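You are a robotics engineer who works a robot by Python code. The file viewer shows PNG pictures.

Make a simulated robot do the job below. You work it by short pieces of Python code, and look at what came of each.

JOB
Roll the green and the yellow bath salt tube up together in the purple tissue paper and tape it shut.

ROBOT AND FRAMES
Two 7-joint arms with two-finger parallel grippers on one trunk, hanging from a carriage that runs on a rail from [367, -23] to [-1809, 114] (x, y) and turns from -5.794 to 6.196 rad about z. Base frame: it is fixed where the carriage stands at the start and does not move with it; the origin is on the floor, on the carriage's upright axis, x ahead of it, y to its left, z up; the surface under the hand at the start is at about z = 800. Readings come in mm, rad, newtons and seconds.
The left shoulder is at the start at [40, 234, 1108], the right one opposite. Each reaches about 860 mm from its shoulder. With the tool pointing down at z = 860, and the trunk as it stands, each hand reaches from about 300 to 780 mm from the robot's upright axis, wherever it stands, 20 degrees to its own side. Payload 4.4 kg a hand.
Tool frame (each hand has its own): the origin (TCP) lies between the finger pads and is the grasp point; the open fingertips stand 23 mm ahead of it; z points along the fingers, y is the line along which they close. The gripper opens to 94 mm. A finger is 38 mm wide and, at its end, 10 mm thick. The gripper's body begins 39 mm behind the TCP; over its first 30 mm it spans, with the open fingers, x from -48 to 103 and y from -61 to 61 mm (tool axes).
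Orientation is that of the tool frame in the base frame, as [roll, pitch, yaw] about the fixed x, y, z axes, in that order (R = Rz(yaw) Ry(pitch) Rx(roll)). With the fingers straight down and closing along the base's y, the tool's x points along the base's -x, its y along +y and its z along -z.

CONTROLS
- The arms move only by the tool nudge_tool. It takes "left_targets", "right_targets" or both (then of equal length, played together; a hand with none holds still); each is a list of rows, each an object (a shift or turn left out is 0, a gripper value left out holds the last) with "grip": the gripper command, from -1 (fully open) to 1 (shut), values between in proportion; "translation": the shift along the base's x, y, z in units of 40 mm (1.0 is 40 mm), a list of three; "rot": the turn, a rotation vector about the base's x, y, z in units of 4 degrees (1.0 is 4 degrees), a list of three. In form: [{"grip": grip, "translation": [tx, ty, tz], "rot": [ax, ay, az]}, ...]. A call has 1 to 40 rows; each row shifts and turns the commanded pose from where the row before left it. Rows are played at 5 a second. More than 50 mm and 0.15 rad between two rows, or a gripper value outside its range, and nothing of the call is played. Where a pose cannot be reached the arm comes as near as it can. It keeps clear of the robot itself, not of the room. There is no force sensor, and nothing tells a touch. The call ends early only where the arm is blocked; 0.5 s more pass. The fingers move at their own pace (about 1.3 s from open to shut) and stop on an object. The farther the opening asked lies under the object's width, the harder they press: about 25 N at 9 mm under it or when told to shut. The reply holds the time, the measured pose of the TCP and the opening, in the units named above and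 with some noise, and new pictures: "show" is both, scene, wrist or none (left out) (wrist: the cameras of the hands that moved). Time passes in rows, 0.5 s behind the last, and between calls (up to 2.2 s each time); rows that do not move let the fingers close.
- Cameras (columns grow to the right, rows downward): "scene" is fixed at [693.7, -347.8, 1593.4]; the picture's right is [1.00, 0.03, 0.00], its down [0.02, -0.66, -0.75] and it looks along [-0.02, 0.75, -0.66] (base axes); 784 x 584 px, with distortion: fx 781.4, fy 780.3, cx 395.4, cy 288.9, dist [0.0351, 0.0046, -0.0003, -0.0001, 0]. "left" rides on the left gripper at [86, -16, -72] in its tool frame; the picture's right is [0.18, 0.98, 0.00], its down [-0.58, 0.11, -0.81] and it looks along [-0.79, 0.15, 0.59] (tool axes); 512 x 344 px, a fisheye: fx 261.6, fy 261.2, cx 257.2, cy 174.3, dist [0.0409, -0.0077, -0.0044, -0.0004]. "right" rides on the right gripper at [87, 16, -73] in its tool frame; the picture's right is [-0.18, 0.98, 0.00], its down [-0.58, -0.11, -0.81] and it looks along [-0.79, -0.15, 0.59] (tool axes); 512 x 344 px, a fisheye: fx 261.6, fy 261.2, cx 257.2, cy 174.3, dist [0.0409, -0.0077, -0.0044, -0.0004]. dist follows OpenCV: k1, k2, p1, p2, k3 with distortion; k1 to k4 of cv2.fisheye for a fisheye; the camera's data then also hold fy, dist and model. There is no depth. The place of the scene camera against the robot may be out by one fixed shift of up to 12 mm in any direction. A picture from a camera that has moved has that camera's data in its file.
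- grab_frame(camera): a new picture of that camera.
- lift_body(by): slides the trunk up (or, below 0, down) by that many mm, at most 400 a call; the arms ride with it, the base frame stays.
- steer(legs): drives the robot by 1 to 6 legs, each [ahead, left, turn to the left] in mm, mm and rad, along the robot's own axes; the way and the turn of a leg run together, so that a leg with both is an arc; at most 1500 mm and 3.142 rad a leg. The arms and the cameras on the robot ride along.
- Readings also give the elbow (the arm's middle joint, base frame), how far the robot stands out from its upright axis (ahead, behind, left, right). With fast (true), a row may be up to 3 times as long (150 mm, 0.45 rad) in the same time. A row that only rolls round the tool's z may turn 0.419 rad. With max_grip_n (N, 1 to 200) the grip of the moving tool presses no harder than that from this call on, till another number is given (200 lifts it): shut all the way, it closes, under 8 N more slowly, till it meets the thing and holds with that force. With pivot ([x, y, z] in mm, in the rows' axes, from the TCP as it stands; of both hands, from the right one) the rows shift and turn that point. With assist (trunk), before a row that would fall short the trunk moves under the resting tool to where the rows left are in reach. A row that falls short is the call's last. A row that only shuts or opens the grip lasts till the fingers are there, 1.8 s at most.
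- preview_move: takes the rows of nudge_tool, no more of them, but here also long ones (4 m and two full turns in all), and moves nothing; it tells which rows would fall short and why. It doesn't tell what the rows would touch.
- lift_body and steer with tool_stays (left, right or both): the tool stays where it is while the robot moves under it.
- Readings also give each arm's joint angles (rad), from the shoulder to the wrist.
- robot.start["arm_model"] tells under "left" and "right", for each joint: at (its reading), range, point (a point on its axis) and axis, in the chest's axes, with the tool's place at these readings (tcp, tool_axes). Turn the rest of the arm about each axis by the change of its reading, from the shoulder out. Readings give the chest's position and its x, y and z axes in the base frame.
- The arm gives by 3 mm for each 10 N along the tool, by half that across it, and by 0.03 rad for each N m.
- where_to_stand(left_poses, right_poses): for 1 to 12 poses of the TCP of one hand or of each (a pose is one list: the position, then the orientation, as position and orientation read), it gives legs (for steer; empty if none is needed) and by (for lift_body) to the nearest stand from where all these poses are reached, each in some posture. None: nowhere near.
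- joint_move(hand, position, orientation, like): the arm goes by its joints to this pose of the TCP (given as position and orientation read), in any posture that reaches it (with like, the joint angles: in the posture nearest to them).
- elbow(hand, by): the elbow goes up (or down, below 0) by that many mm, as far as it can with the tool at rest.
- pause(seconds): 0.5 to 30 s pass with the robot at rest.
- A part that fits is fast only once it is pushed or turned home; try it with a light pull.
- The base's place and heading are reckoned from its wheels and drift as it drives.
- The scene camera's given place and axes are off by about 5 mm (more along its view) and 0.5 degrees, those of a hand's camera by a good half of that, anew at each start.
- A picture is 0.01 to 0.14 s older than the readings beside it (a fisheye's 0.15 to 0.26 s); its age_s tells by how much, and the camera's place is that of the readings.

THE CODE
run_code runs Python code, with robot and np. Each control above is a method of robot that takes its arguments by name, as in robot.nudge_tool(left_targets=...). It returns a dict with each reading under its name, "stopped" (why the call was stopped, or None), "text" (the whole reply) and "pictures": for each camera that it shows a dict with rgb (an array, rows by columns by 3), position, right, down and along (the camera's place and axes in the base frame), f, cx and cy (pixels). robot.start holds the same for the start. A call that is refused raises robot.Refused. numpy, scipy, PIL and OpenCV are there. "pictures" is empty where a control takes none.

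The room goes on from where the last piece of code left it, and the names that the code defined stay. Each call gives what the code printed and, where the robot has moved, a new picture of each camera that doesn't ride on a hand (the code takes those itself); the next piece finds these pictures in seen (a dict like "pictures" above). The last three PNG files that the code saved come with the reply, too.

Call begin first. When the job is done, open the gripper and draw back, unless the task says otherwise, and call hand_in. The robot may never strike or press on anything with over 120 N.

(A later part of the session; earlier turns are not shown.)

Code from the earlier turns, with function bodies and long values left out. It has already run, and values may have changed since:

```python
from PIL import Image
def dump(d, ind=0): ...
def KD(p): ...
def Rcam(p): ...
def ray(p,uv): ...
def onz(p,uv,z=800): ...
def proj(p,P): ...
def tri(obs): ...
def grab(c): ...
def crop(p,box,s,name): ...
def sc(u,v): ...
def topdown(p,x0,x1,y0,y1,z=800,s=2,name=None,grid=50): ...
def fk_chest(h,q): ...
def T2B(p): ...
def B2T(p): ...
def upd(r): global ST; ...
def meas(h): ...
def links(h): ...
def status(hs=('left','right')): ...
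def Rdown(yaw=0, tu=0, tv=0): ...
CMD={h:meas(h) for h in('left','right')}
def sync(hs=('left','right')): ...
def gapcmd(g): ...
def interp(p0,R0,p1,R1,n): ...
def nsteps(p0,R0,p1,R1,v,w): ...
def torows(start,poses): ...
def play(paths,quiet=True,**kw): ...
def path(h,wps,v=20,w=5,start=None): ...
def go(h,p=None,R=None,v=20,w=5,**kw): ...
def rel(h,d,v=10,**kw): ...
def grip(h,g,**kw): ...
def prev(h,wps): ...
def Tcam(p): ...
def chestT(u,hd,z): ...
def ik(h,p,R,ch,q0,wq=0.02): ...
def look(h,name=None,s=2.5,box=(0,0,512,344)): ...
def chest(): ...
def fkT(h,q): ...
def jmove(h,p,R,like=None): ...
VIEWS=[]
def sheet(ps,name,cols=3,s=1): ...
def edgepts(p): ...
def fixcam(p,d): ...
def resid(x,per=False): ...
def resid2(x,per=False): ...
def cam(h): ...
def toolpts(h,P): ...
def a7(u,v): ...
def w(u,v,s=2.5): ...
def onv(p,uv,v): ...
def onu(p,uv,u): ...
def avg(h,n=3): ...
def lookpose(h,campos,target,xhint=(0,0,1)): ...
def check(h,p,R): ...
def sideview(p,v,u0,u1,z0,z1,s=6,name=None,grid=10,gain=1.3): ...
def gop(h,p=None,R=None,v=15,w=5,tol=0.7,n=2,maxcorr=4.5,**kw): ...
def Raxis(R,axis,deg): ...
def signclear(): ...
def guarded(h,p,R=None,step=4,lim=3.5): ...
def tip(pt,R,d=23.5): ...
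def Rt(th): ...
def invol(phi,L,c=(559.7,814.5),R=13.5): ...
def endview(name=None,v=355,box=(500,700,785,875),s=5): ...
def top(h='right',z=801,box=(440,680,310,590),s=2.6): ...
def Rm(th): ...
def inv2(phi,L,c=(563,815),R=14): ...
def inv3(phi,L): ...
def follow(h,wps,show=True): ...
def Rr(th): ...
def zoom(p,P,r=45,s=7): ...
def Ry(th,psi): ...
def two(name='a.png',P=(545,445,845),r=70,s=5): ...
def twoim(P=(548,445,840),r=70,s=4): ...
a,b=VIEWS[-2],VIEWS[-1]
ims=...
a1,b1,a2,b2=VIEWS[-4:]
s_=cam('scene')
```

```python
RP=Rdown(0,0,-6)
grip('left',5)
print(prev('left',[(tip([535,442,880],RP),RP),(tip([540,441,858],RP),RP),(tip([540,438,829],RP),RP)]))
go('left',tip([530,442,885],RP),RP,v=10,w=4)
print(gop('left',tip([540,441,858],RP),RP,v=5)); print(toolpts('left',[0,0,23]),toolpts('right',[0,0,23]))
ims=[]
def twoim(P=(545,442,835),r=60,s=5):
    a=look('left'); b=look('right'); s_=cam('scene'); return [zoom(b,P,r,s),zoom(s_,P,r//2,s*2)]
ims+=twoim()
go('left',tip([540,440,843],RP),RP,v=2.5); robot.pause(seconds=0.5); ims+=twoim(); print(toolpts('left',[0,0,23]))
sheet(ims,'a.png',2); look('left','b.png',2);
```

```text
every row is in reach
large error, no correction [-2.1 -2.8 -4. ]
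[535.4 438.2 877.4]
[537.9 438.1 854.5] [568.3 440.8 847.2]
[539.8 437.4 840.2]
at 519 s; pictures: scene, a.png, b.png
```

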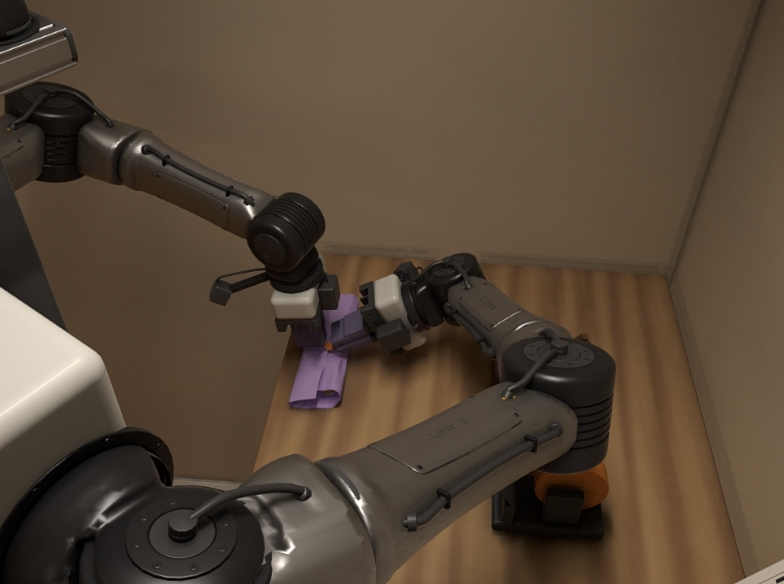

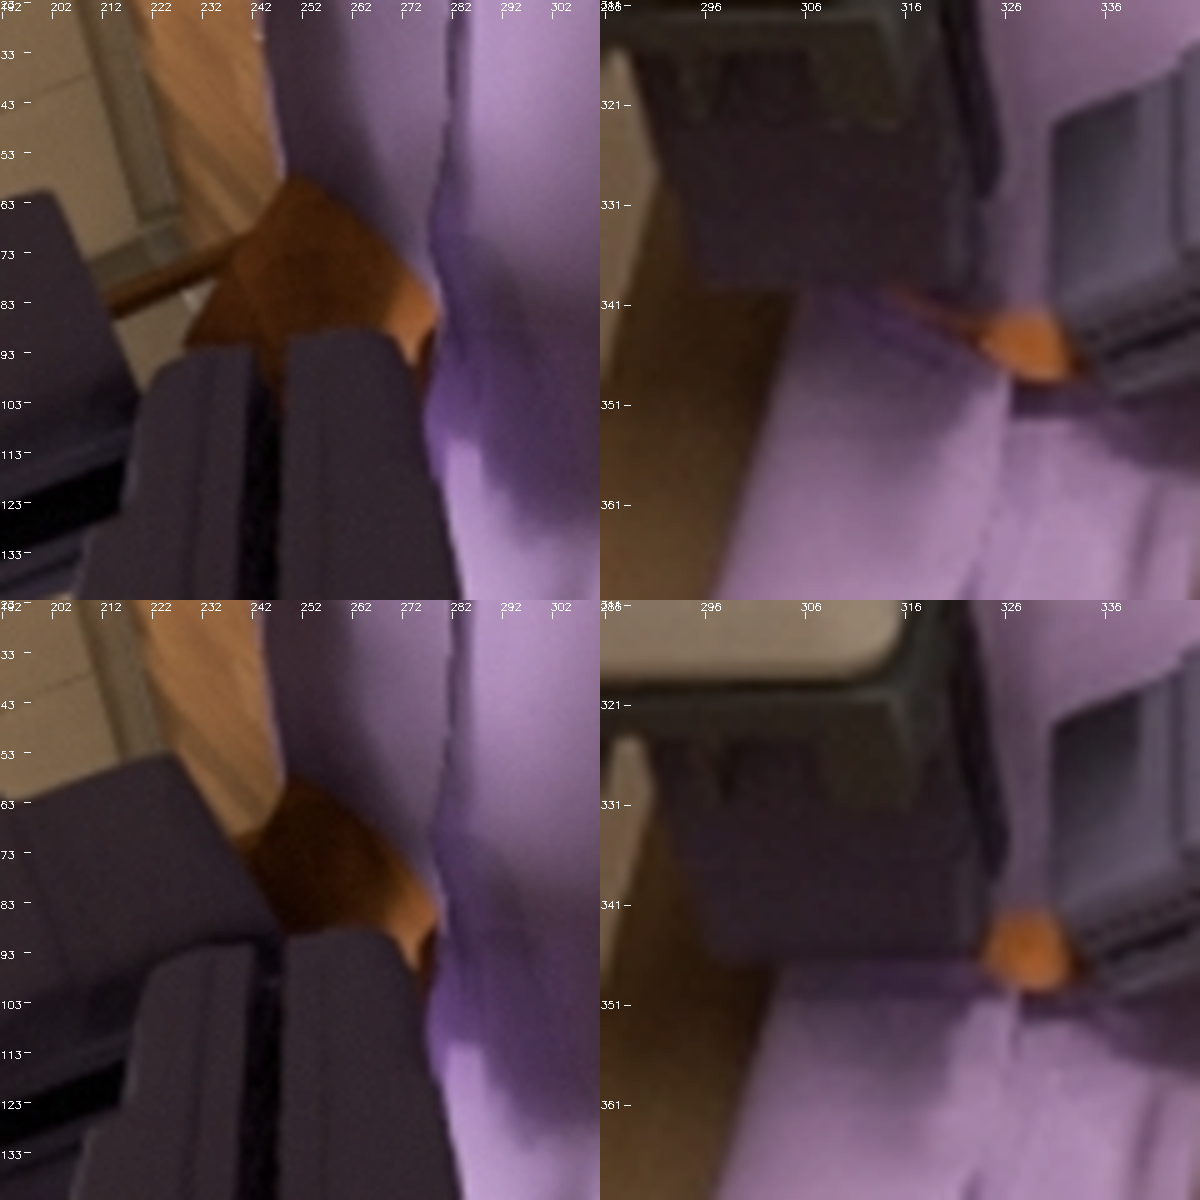

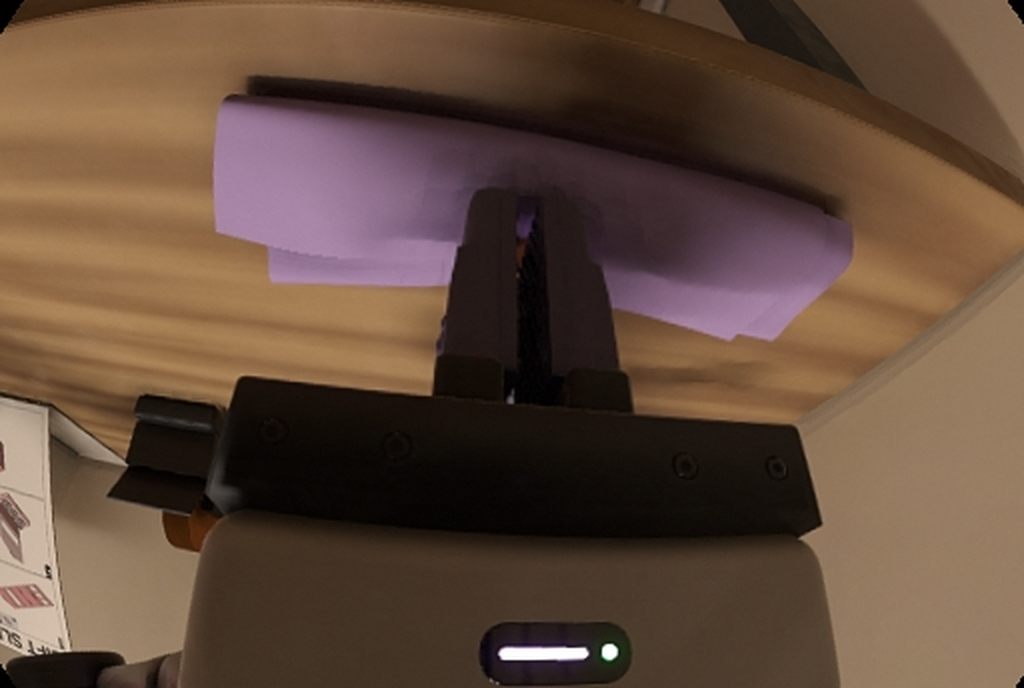

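```python
sync(['left']); ims=[]
for z in (836,833,831,829.5,828,826.8):
    go('left',tip([540.5,438,z],RP),RP,v=2); print(z,toolpts('left',[0,0,23.5]))
robot.pause(seconds=1.0); ims+=twoim()
sheet(ims,'a.png',2); look('left','b.png',2); status(); crop(cam('scene'),(280,290,400,420),7,'c.png');
```

```text
836 [540.  438.2 836.3]
833 [539.9 438.4 833. ]
831 [539.5 438.6 832.9]
829.5 [539.1 439.9 830.8]
828 [539.5 438.5 829.8]
826.8 [538.8 438.  828.5]
left T [536.4 438.  851.9] z [0.1, 0.003, -0.995] x [-0.995, -0.001, -0.1] gap 4.6 elbow [ 213.2  523.7 1090.5] q [1.39, 0.51, -1.76, 1.86, 1.3, -1.27, 0.38]
right T [588.7 444.  857.3] z [-0.889, -0.129, -0.439] x [-0.143, 0.99, -0.003] gap 1.9 elbow [ 820.4  173.5 1055. ] q [1.31, 0.28, -1.81, 1.17, -0.48, 1.19, -0.25]
t 523.6 base [347.6, -22.1, 0.956] chest [349.4, -21.7, 1156.2] stopped None
at 525 s; pictures: scene, a.png, b.png, c.png
```

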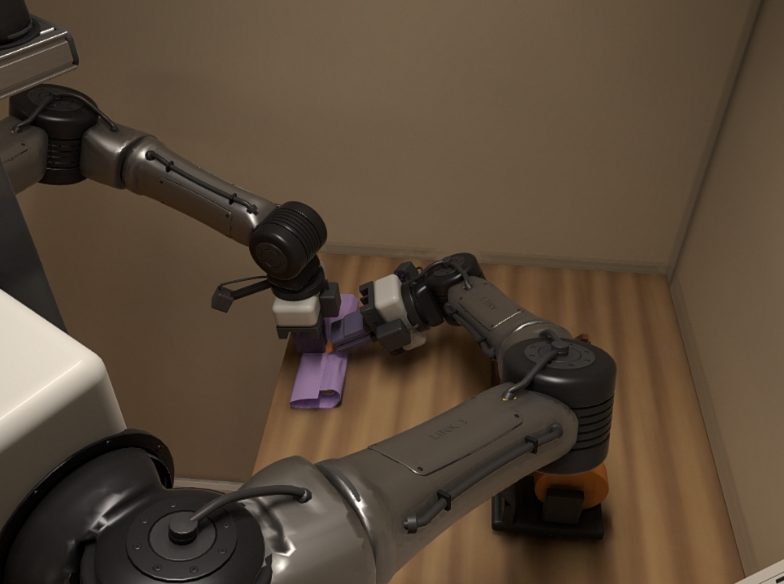

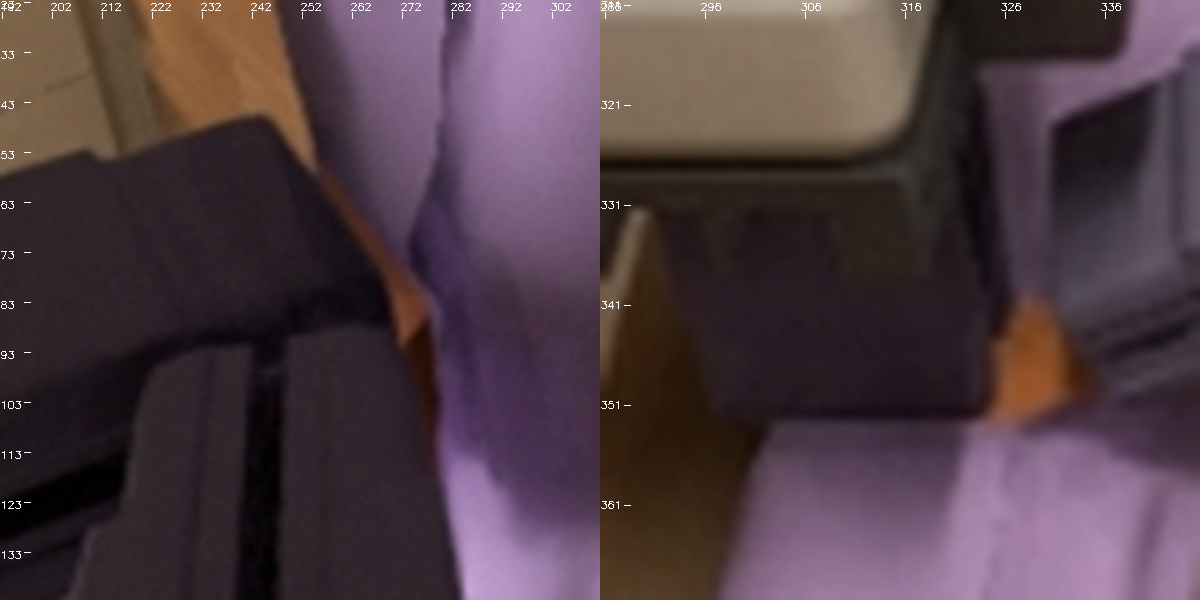

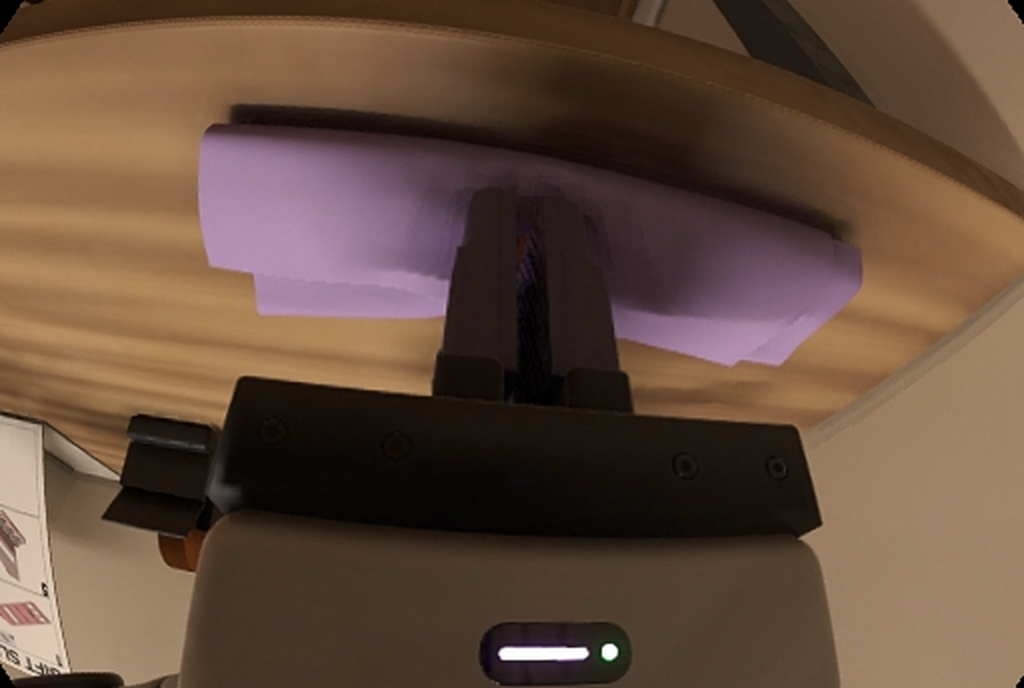

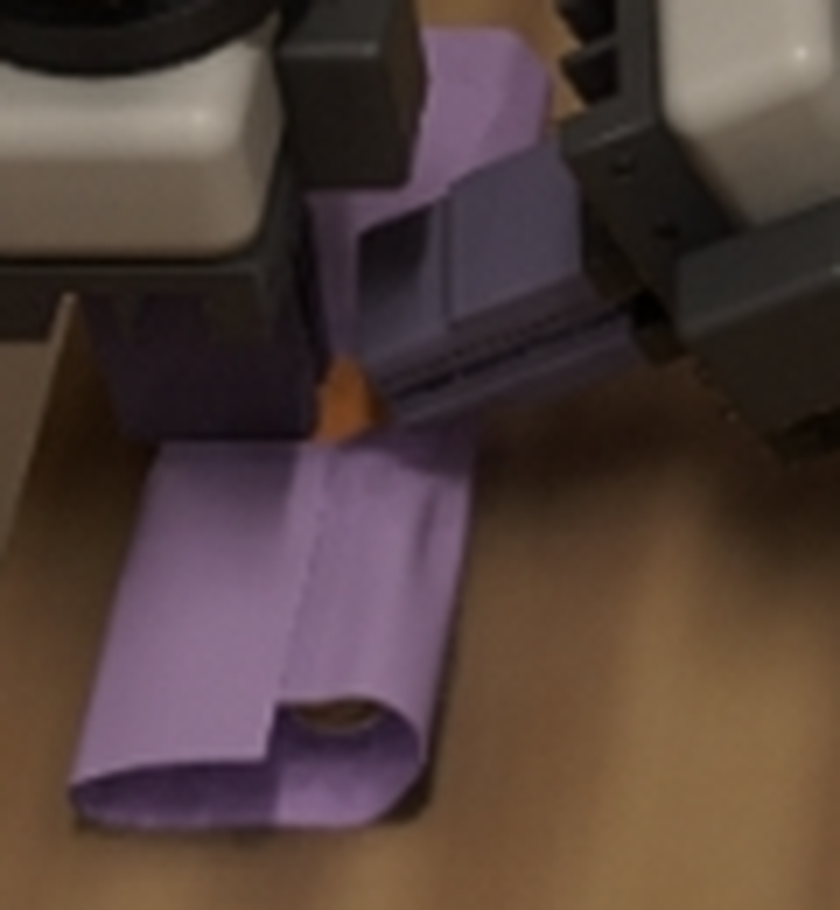

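```python
go('left',tip([540.5,438,825.8],RP),RP,v=2); print(toolpts('left',[0,0,23.5]))
sync(['right']); ims=[]
for p,ps in (([576,439.5,844],4),([582,438.5,840],0),([585,438,837],0)):
    go('right',tip(p,Ry(64,ps)),Ry(64,ps),v=1.5,w=1.2); robot.pause(seconds=0.5); ims+=twoim((565,442,835)); print(toolpts('right',[0,0,23.5]),toolpts('left',[0,0,23.5]))
sheet(ims,'a.png',2); sideview(VIEWS[-1],450,520,620,795,870,8,'b.png',gain=1.6);
```

```text
[539.9 438.7 828.5]
[576.2 438.6 843. ] [539.6 438.6 828.3]
[583.1 438.1 841.5] [539.6 438.6 828.3]
[586.2 436.9 838. ] [539.7 438.8 828.4]
at 531 s; pictures: scene, a.png, b.png
```

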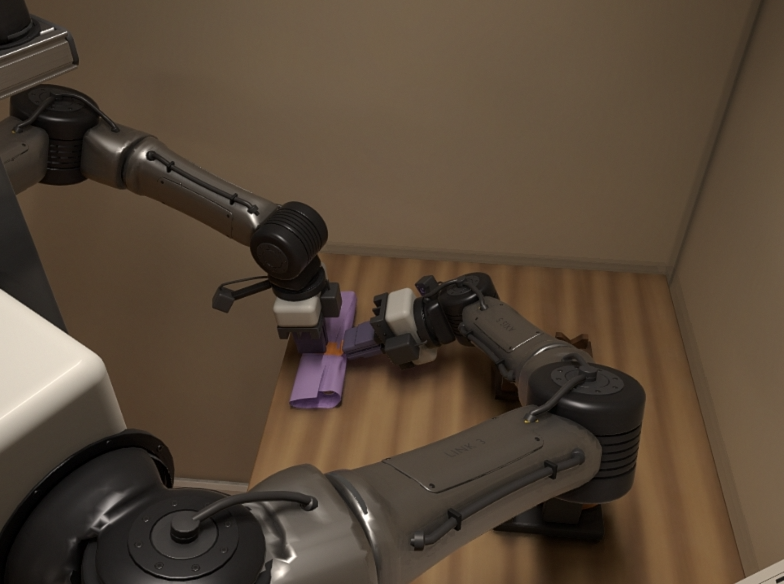

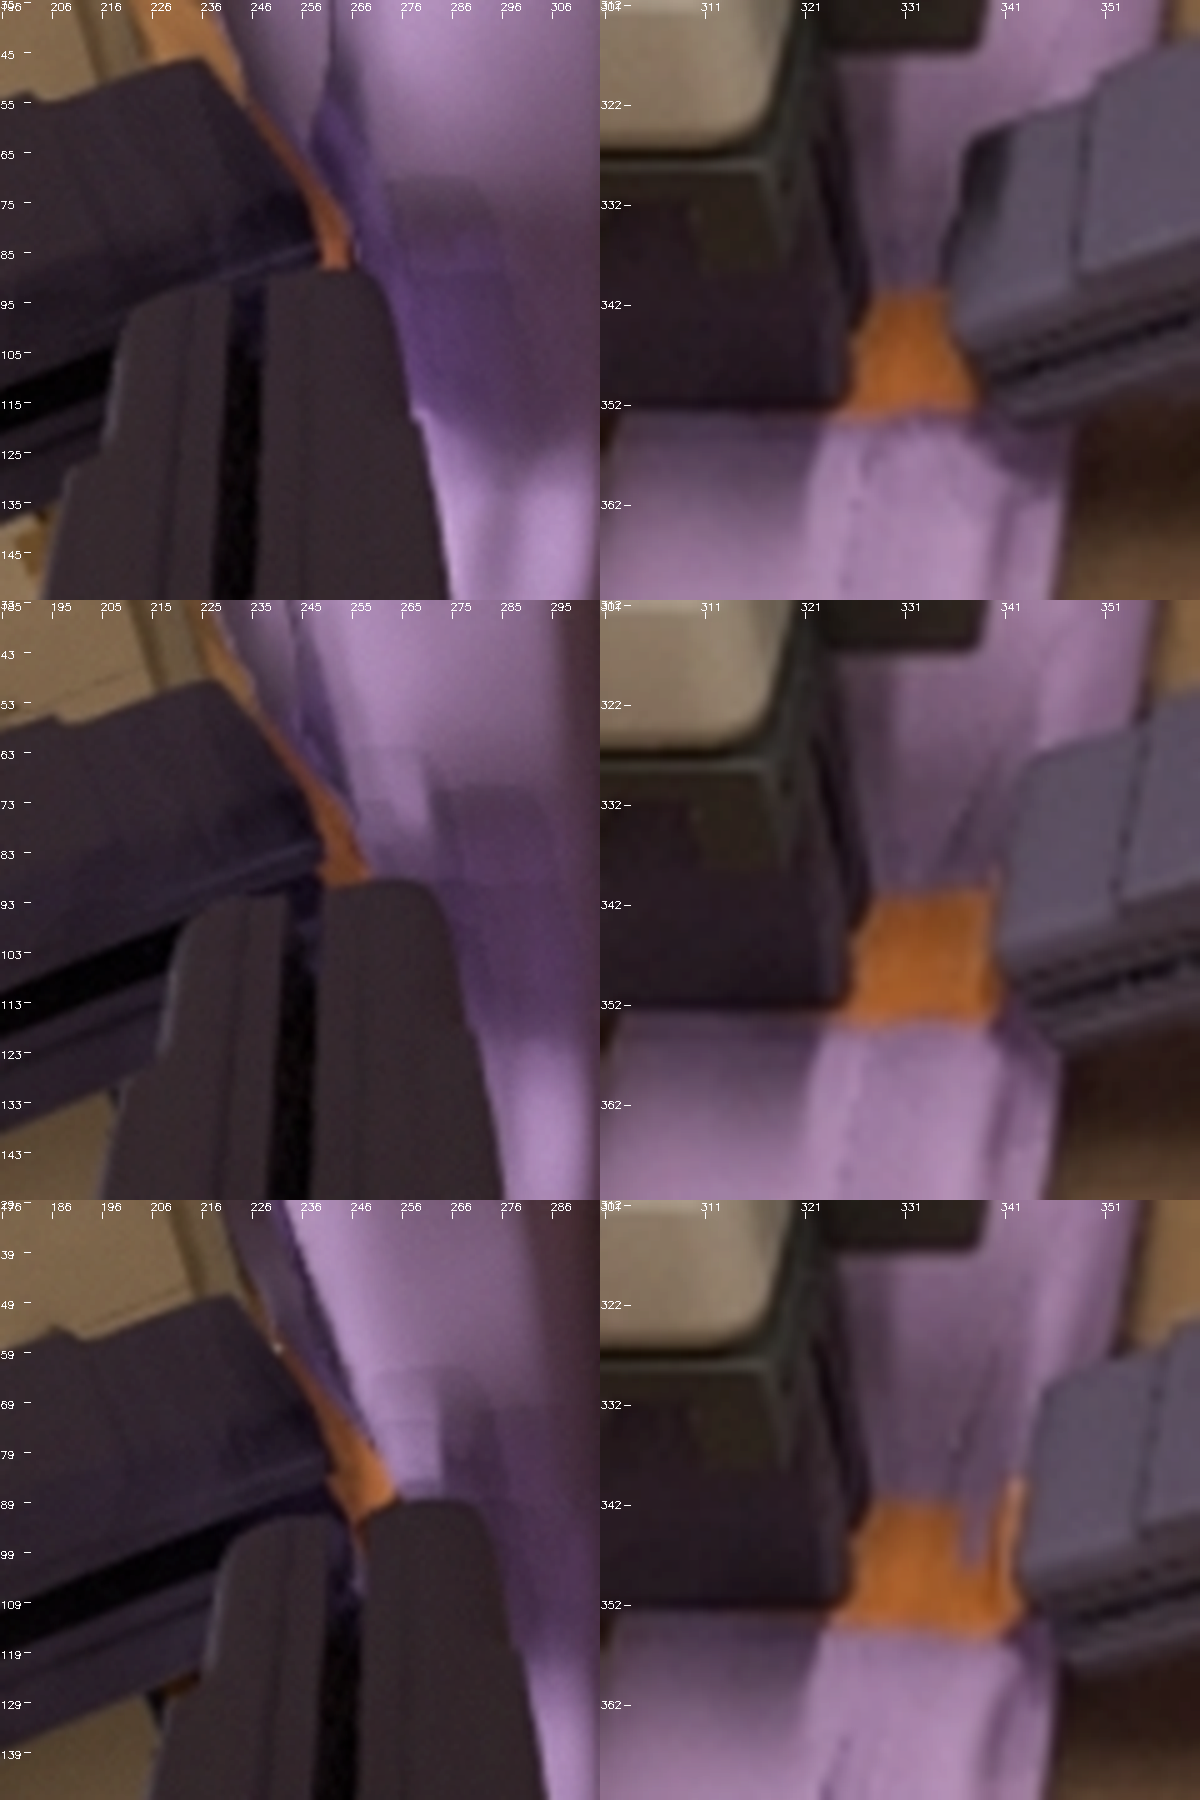

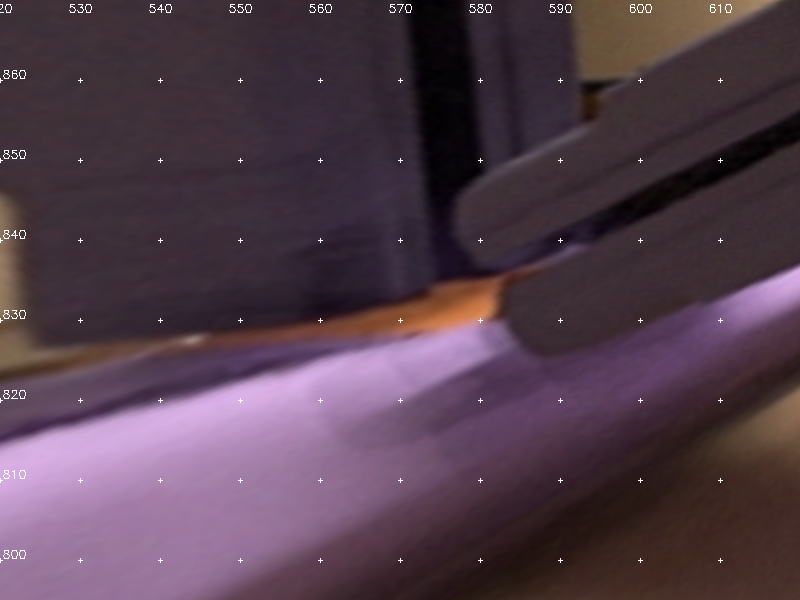

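```python
status()
```

```text
left T [537.4 438.7 851.8] z [0.099, 0.001, -0.995] x [-0.995, -0.001, -0.099] gap 4.7 elbow [ 216.6  523.7 1086.9] q [1.39, 0.51, -1.76, 1.85, 1.3, -1.26, 0.38]
right T [607.2 436.9 848.4] z [-0.897, 0.0, -0.441] x [-0.002, 1.0, 0.005] gap 1.9 elbow [ 844.3  151.8 1051.5] q [1.29, 0.36, -1.8, 1.25, -0.48, 1.05, -0.22]
t 530.4 base [347.6, -22.1, 0.956] chest [349.4, -21.8, 1156.2] stopped None
at 531 s; pictures: none, as the robot has not moved
```

```python
a=look('left'); b=look('right'); s_=cam('scene')
P=(568,438,832)
sheet([zoom(b,P,60,6),zoom(s_,P,30,12),],'a.png',2)
sheet([a,b],'b.png',2,1.6)
Image.fromarray(s_['rgb']).save('c.png')
print(a['position'],b['position'],s_['position'])
```

```text
[438.6 421.7 919.7] [680.4 519.9 863.8] [ 714.4 -298.4 1600.7]
at 531 s; pictures: a.png, b.png, c.png
```

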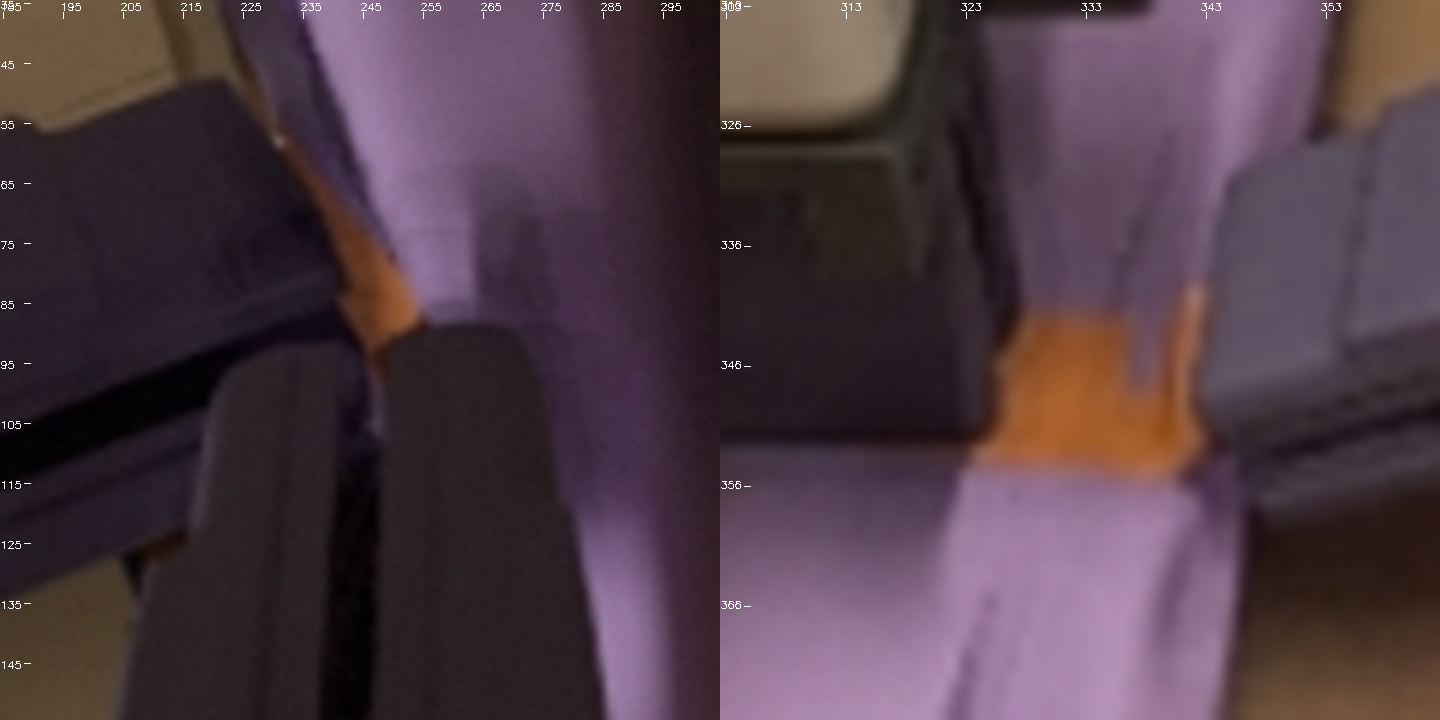

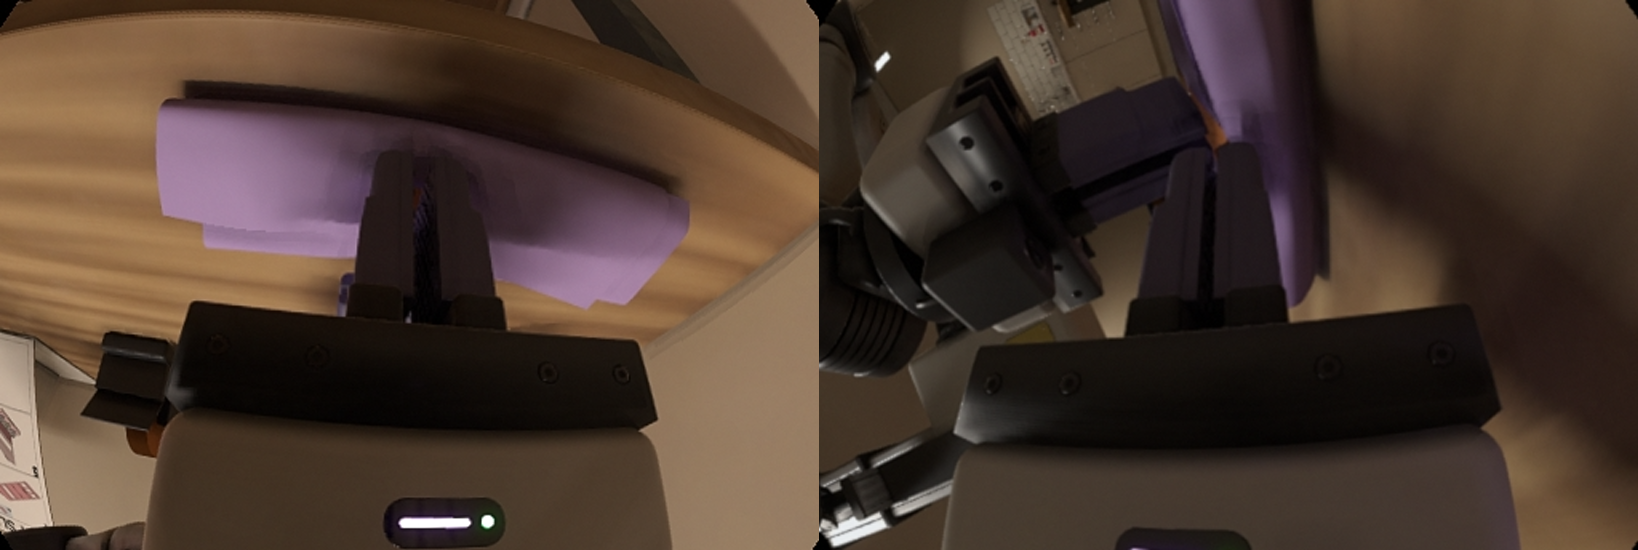

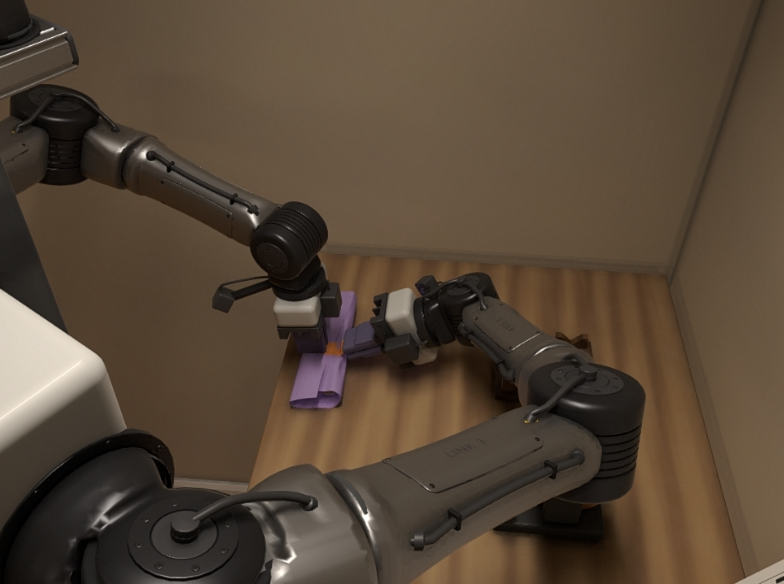

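```python
topdown(s_,490,650,330,580,z=830,s=4,name='a.png',grid=20)
crop(s_,(270,280,400,420),8,'b.png')
print(CMD['left'][0],CMD['right'][0])
```

```text
[538.  438.  849.2] [606.1 438.  847.3]
at 531 s; pictures: a.png, b.png
```

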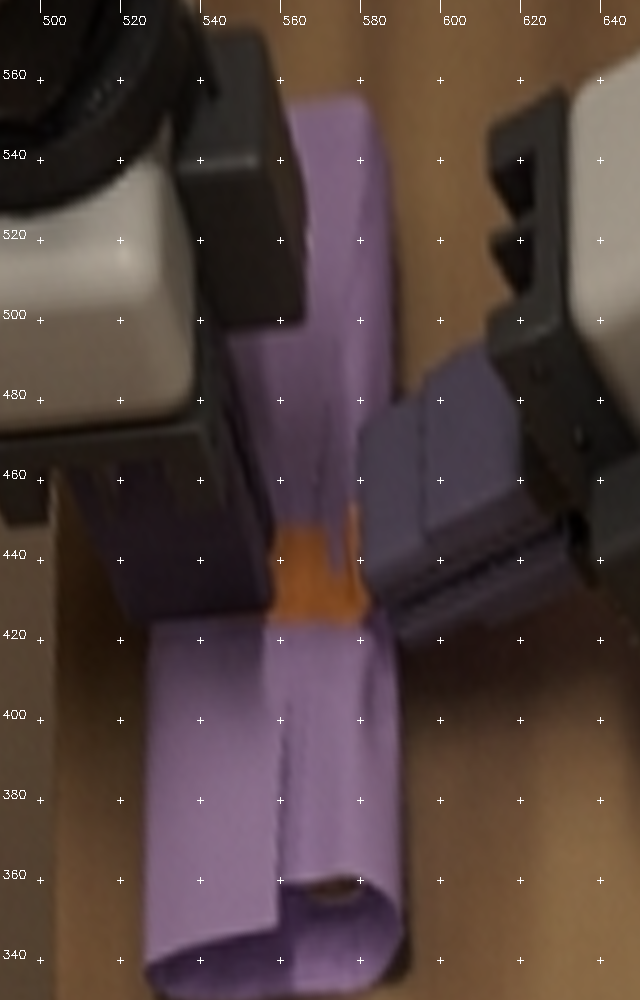

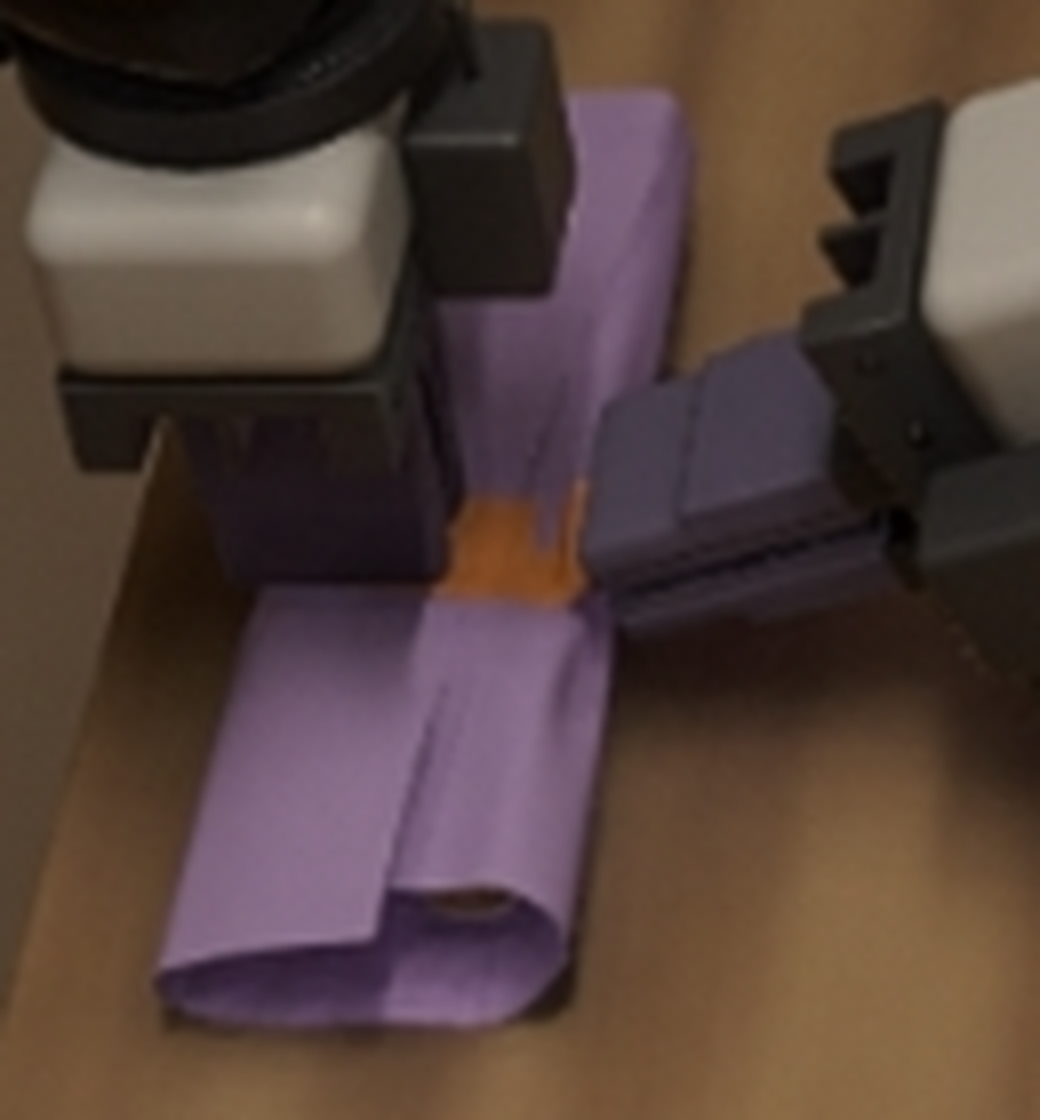

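```python
P=(572,438,832)
ims=[]
grip('right',10)
robot.pause(seconds=0.6)
ims+=twoim(P,60,4)
status()
rel('right',(5,0,0),v=2.5); ims+=twoim(P,60,4)
sheet(ims,'a.png',2)
status()
```

```text
left T [537.4 438.7 851.8] z [0.099, 0.002, -0.995] x [-0.995, -0.001, -0.099] gap 4.7 elbow [ 216.6  523.7 1086.9] q [1.39, 0.51, -1.76, 1.85, 1.3, -1.26, 0.38]
right T [607.4 437.3 848.6] z [-0.897, 0.0, -0.442] x [-0.002, 1.0, 0.005] gap 9.5 elbow [ 841.2  149.5 1049.5] q [1.29, 0.36, -1.8, 1.25, -0.48, 1.05, -0.22]
t 531.6 base [347.6, -22.1, 0.956] chest [349.4, -21.8, 1156.2] stopped None
left T [537.6 438.7 851.8] z [0.099, 0.001, -0.995] x [-0.995, 0.001, -0.099] gap 4.7 elbow [ 216.6  523.7 1086.9] q [1.39, 0.51, -1.76, 1.85, 1.3, -1.26, 0.38]
right T [611.2 436.9 847.2] z [-0.897, 0.0, -0.441] x [-0.002, 1.0, 0.005] gap 9.4 elbow [ 843.3  149.3 1046.6] q [1.29, 0.37, -1.8, 1.24, -0.48, 1.06, -0.23]
t 532.9 base [347.6, -22.1, 0.956] chest [349.5, -21.8, 1156.1] stopped None
at 533 s; pictures: scene, a.png
```

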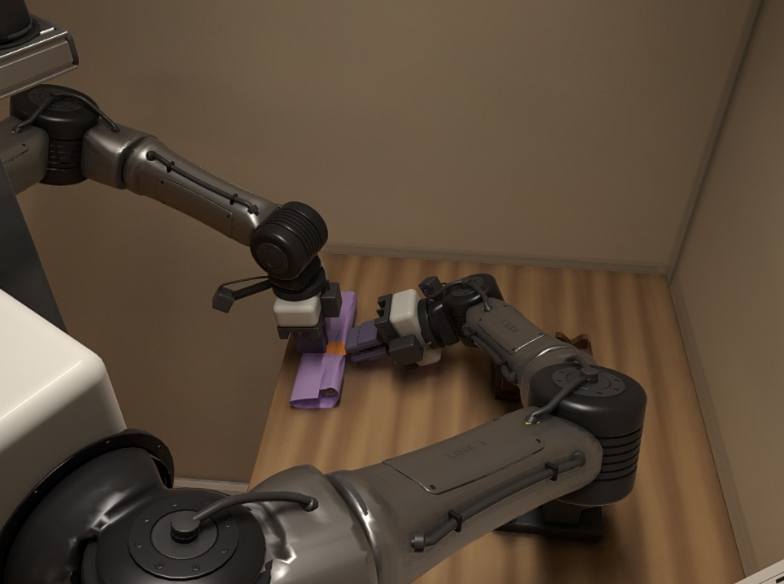

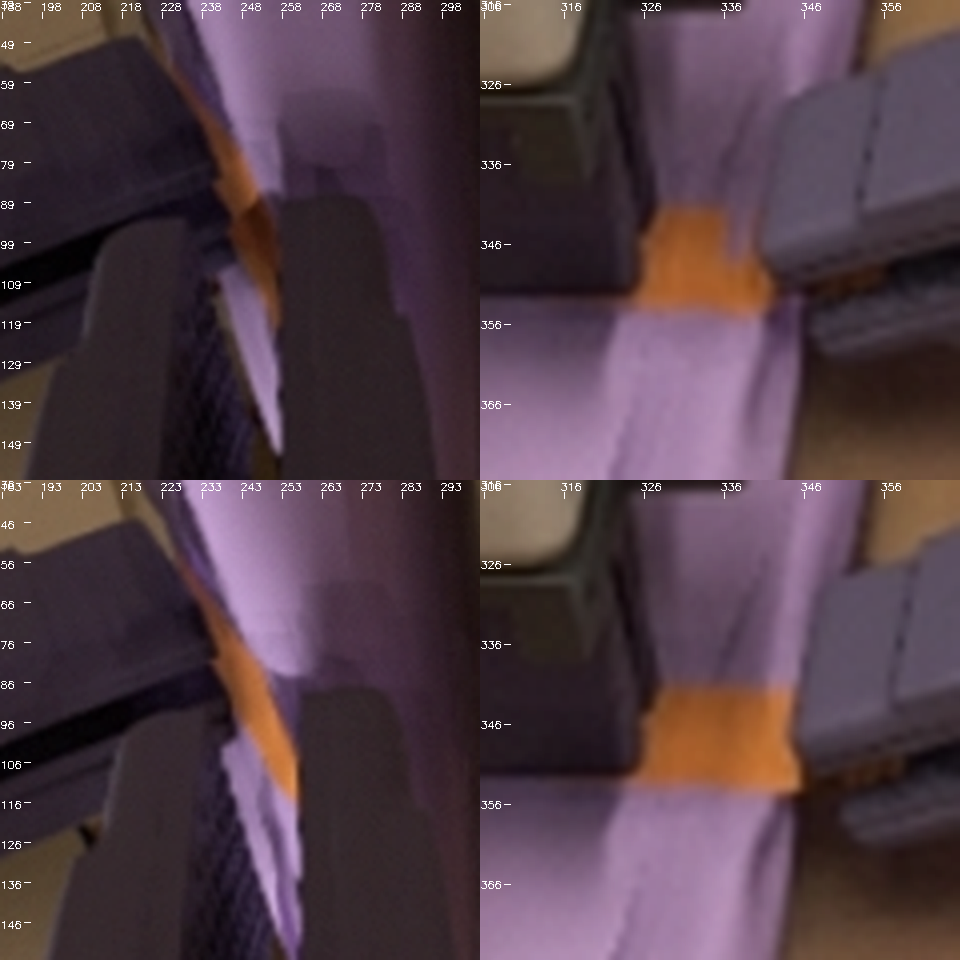

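```python
ims=[]
rel('right',(4,0,0),v=2); ims+=twoim(P,60,4); print(meas('right')[0]-CMD['right'][0],meas('left')[0])
rel('right',(4,0,0),v=2); ims+=twoim(P,60,4); print(meas('right')[0]-CMD['right'][0],meas('left')[0])
sheet(ims,'a.png',2)
s_=cam('scene'); crop(s_,(270,280,400,420),7,'b.png')
```

```text
[ 0.1 -0.4  1. ] [537.6 438.6 851.6]
[-0.1 -1.   0.3] [537.5 438.6 851.6]
at 535 s; pictures: scene, a.png, b.png
```

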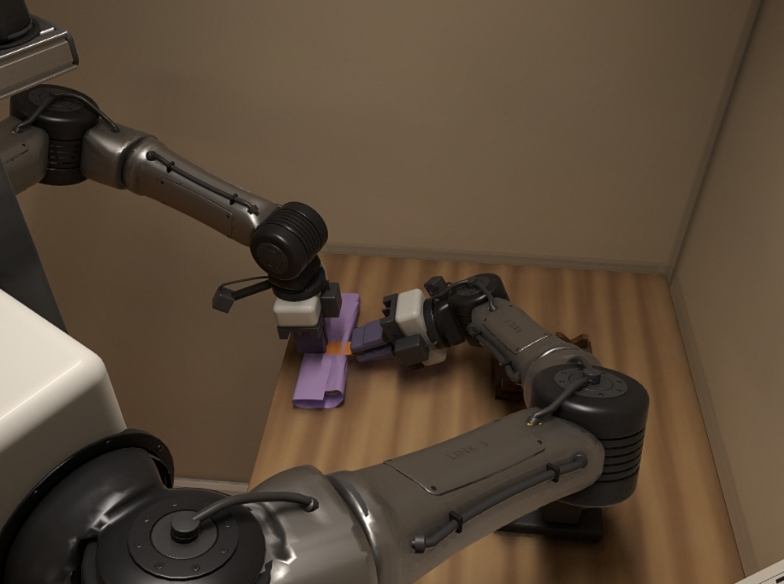

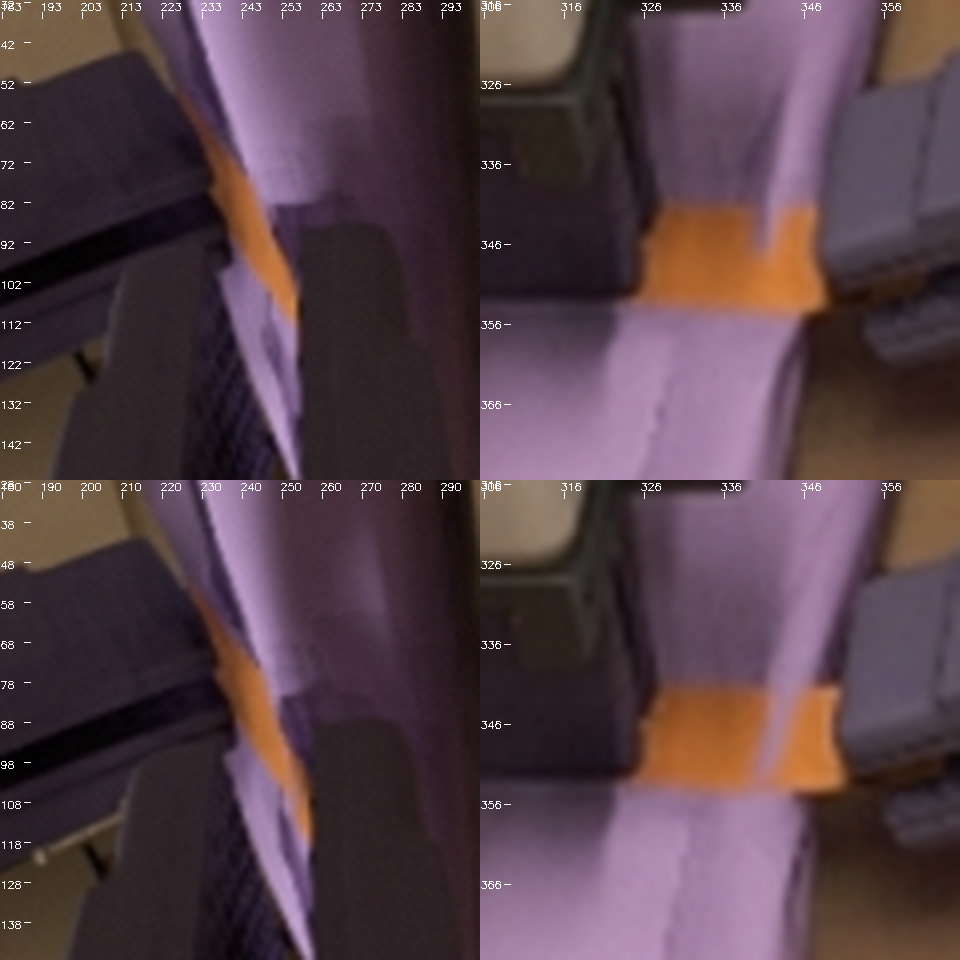

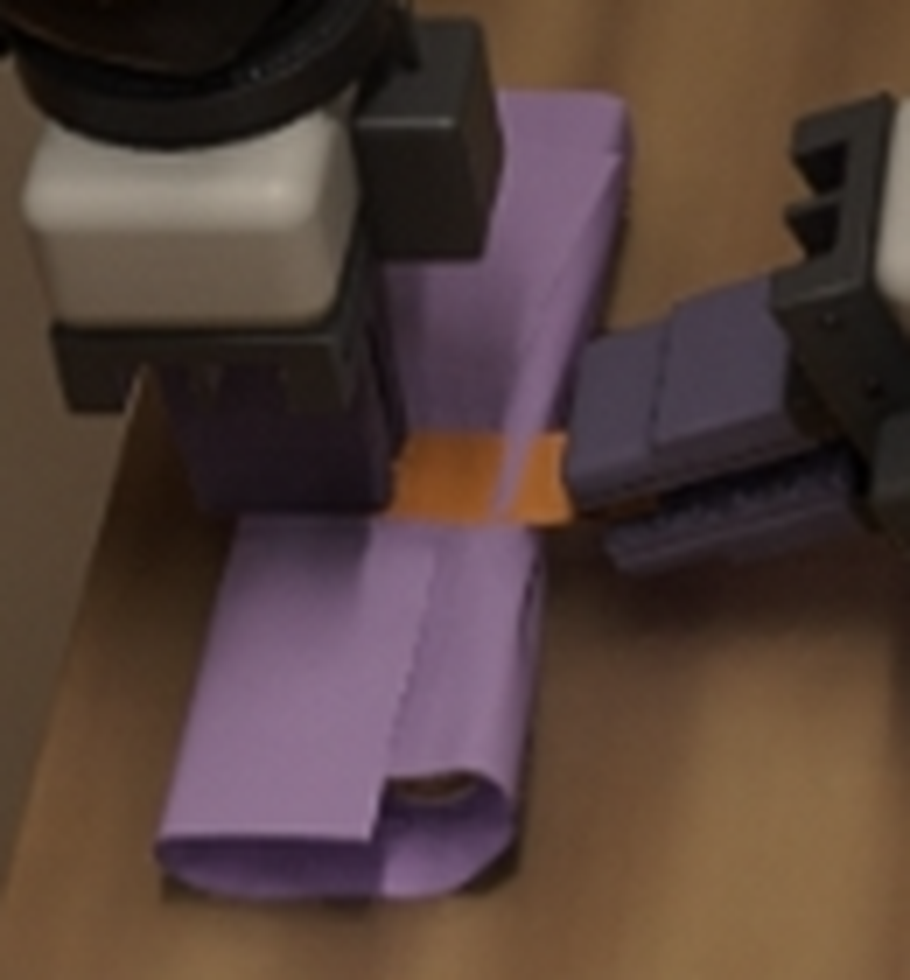

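```python
def Lpose(L,th,g,v=438):
    R=Ry(th,0); t=np.radians(th)
    c=np.array([L[0],v,L[1]])-np.array([np.cos(t),0,-np.sin(t)])*g/2
    return tip(c,R),R,g
print(Lpose((600.1,832.7),64,9.5)[0],CMD['right'][0])
rel('left',(0,0,-1.5),v=1.5)
ims=[]
for L,th,g in [((598.5,829),59,14),((597,824),54,19),((594.5,818),50,26)]:
    p,R,g=Lpose(L,th,g)
    ps=path('right',[(p,R)],2.5,1.5)
    play({'right':[(a_,b_,g) for a_,b_ in [q[:2] for q in ps]]})
    print(meas('right')[0]-CMD['right'][0],meas('left')[0])
    ims+=twoim((580,438,828),60,4)
sheet(ims,'a.png',2)
s_=cam('scene'); crop(s_,(270,270,420,420),6,'b.png')
```

```text
[619.1 438.  847.3] [619.1 438.  847.3]
[-0.6  0.1 -0. ] [534.9 439.4 849.2]
[-0.5 -0.4  1.8] [534.8 439.4 849.2]
[-0.1  0.5  1.4] [534.8 439.3 849.2]
at 539 s; pictures: scene, a.png, b.png
```

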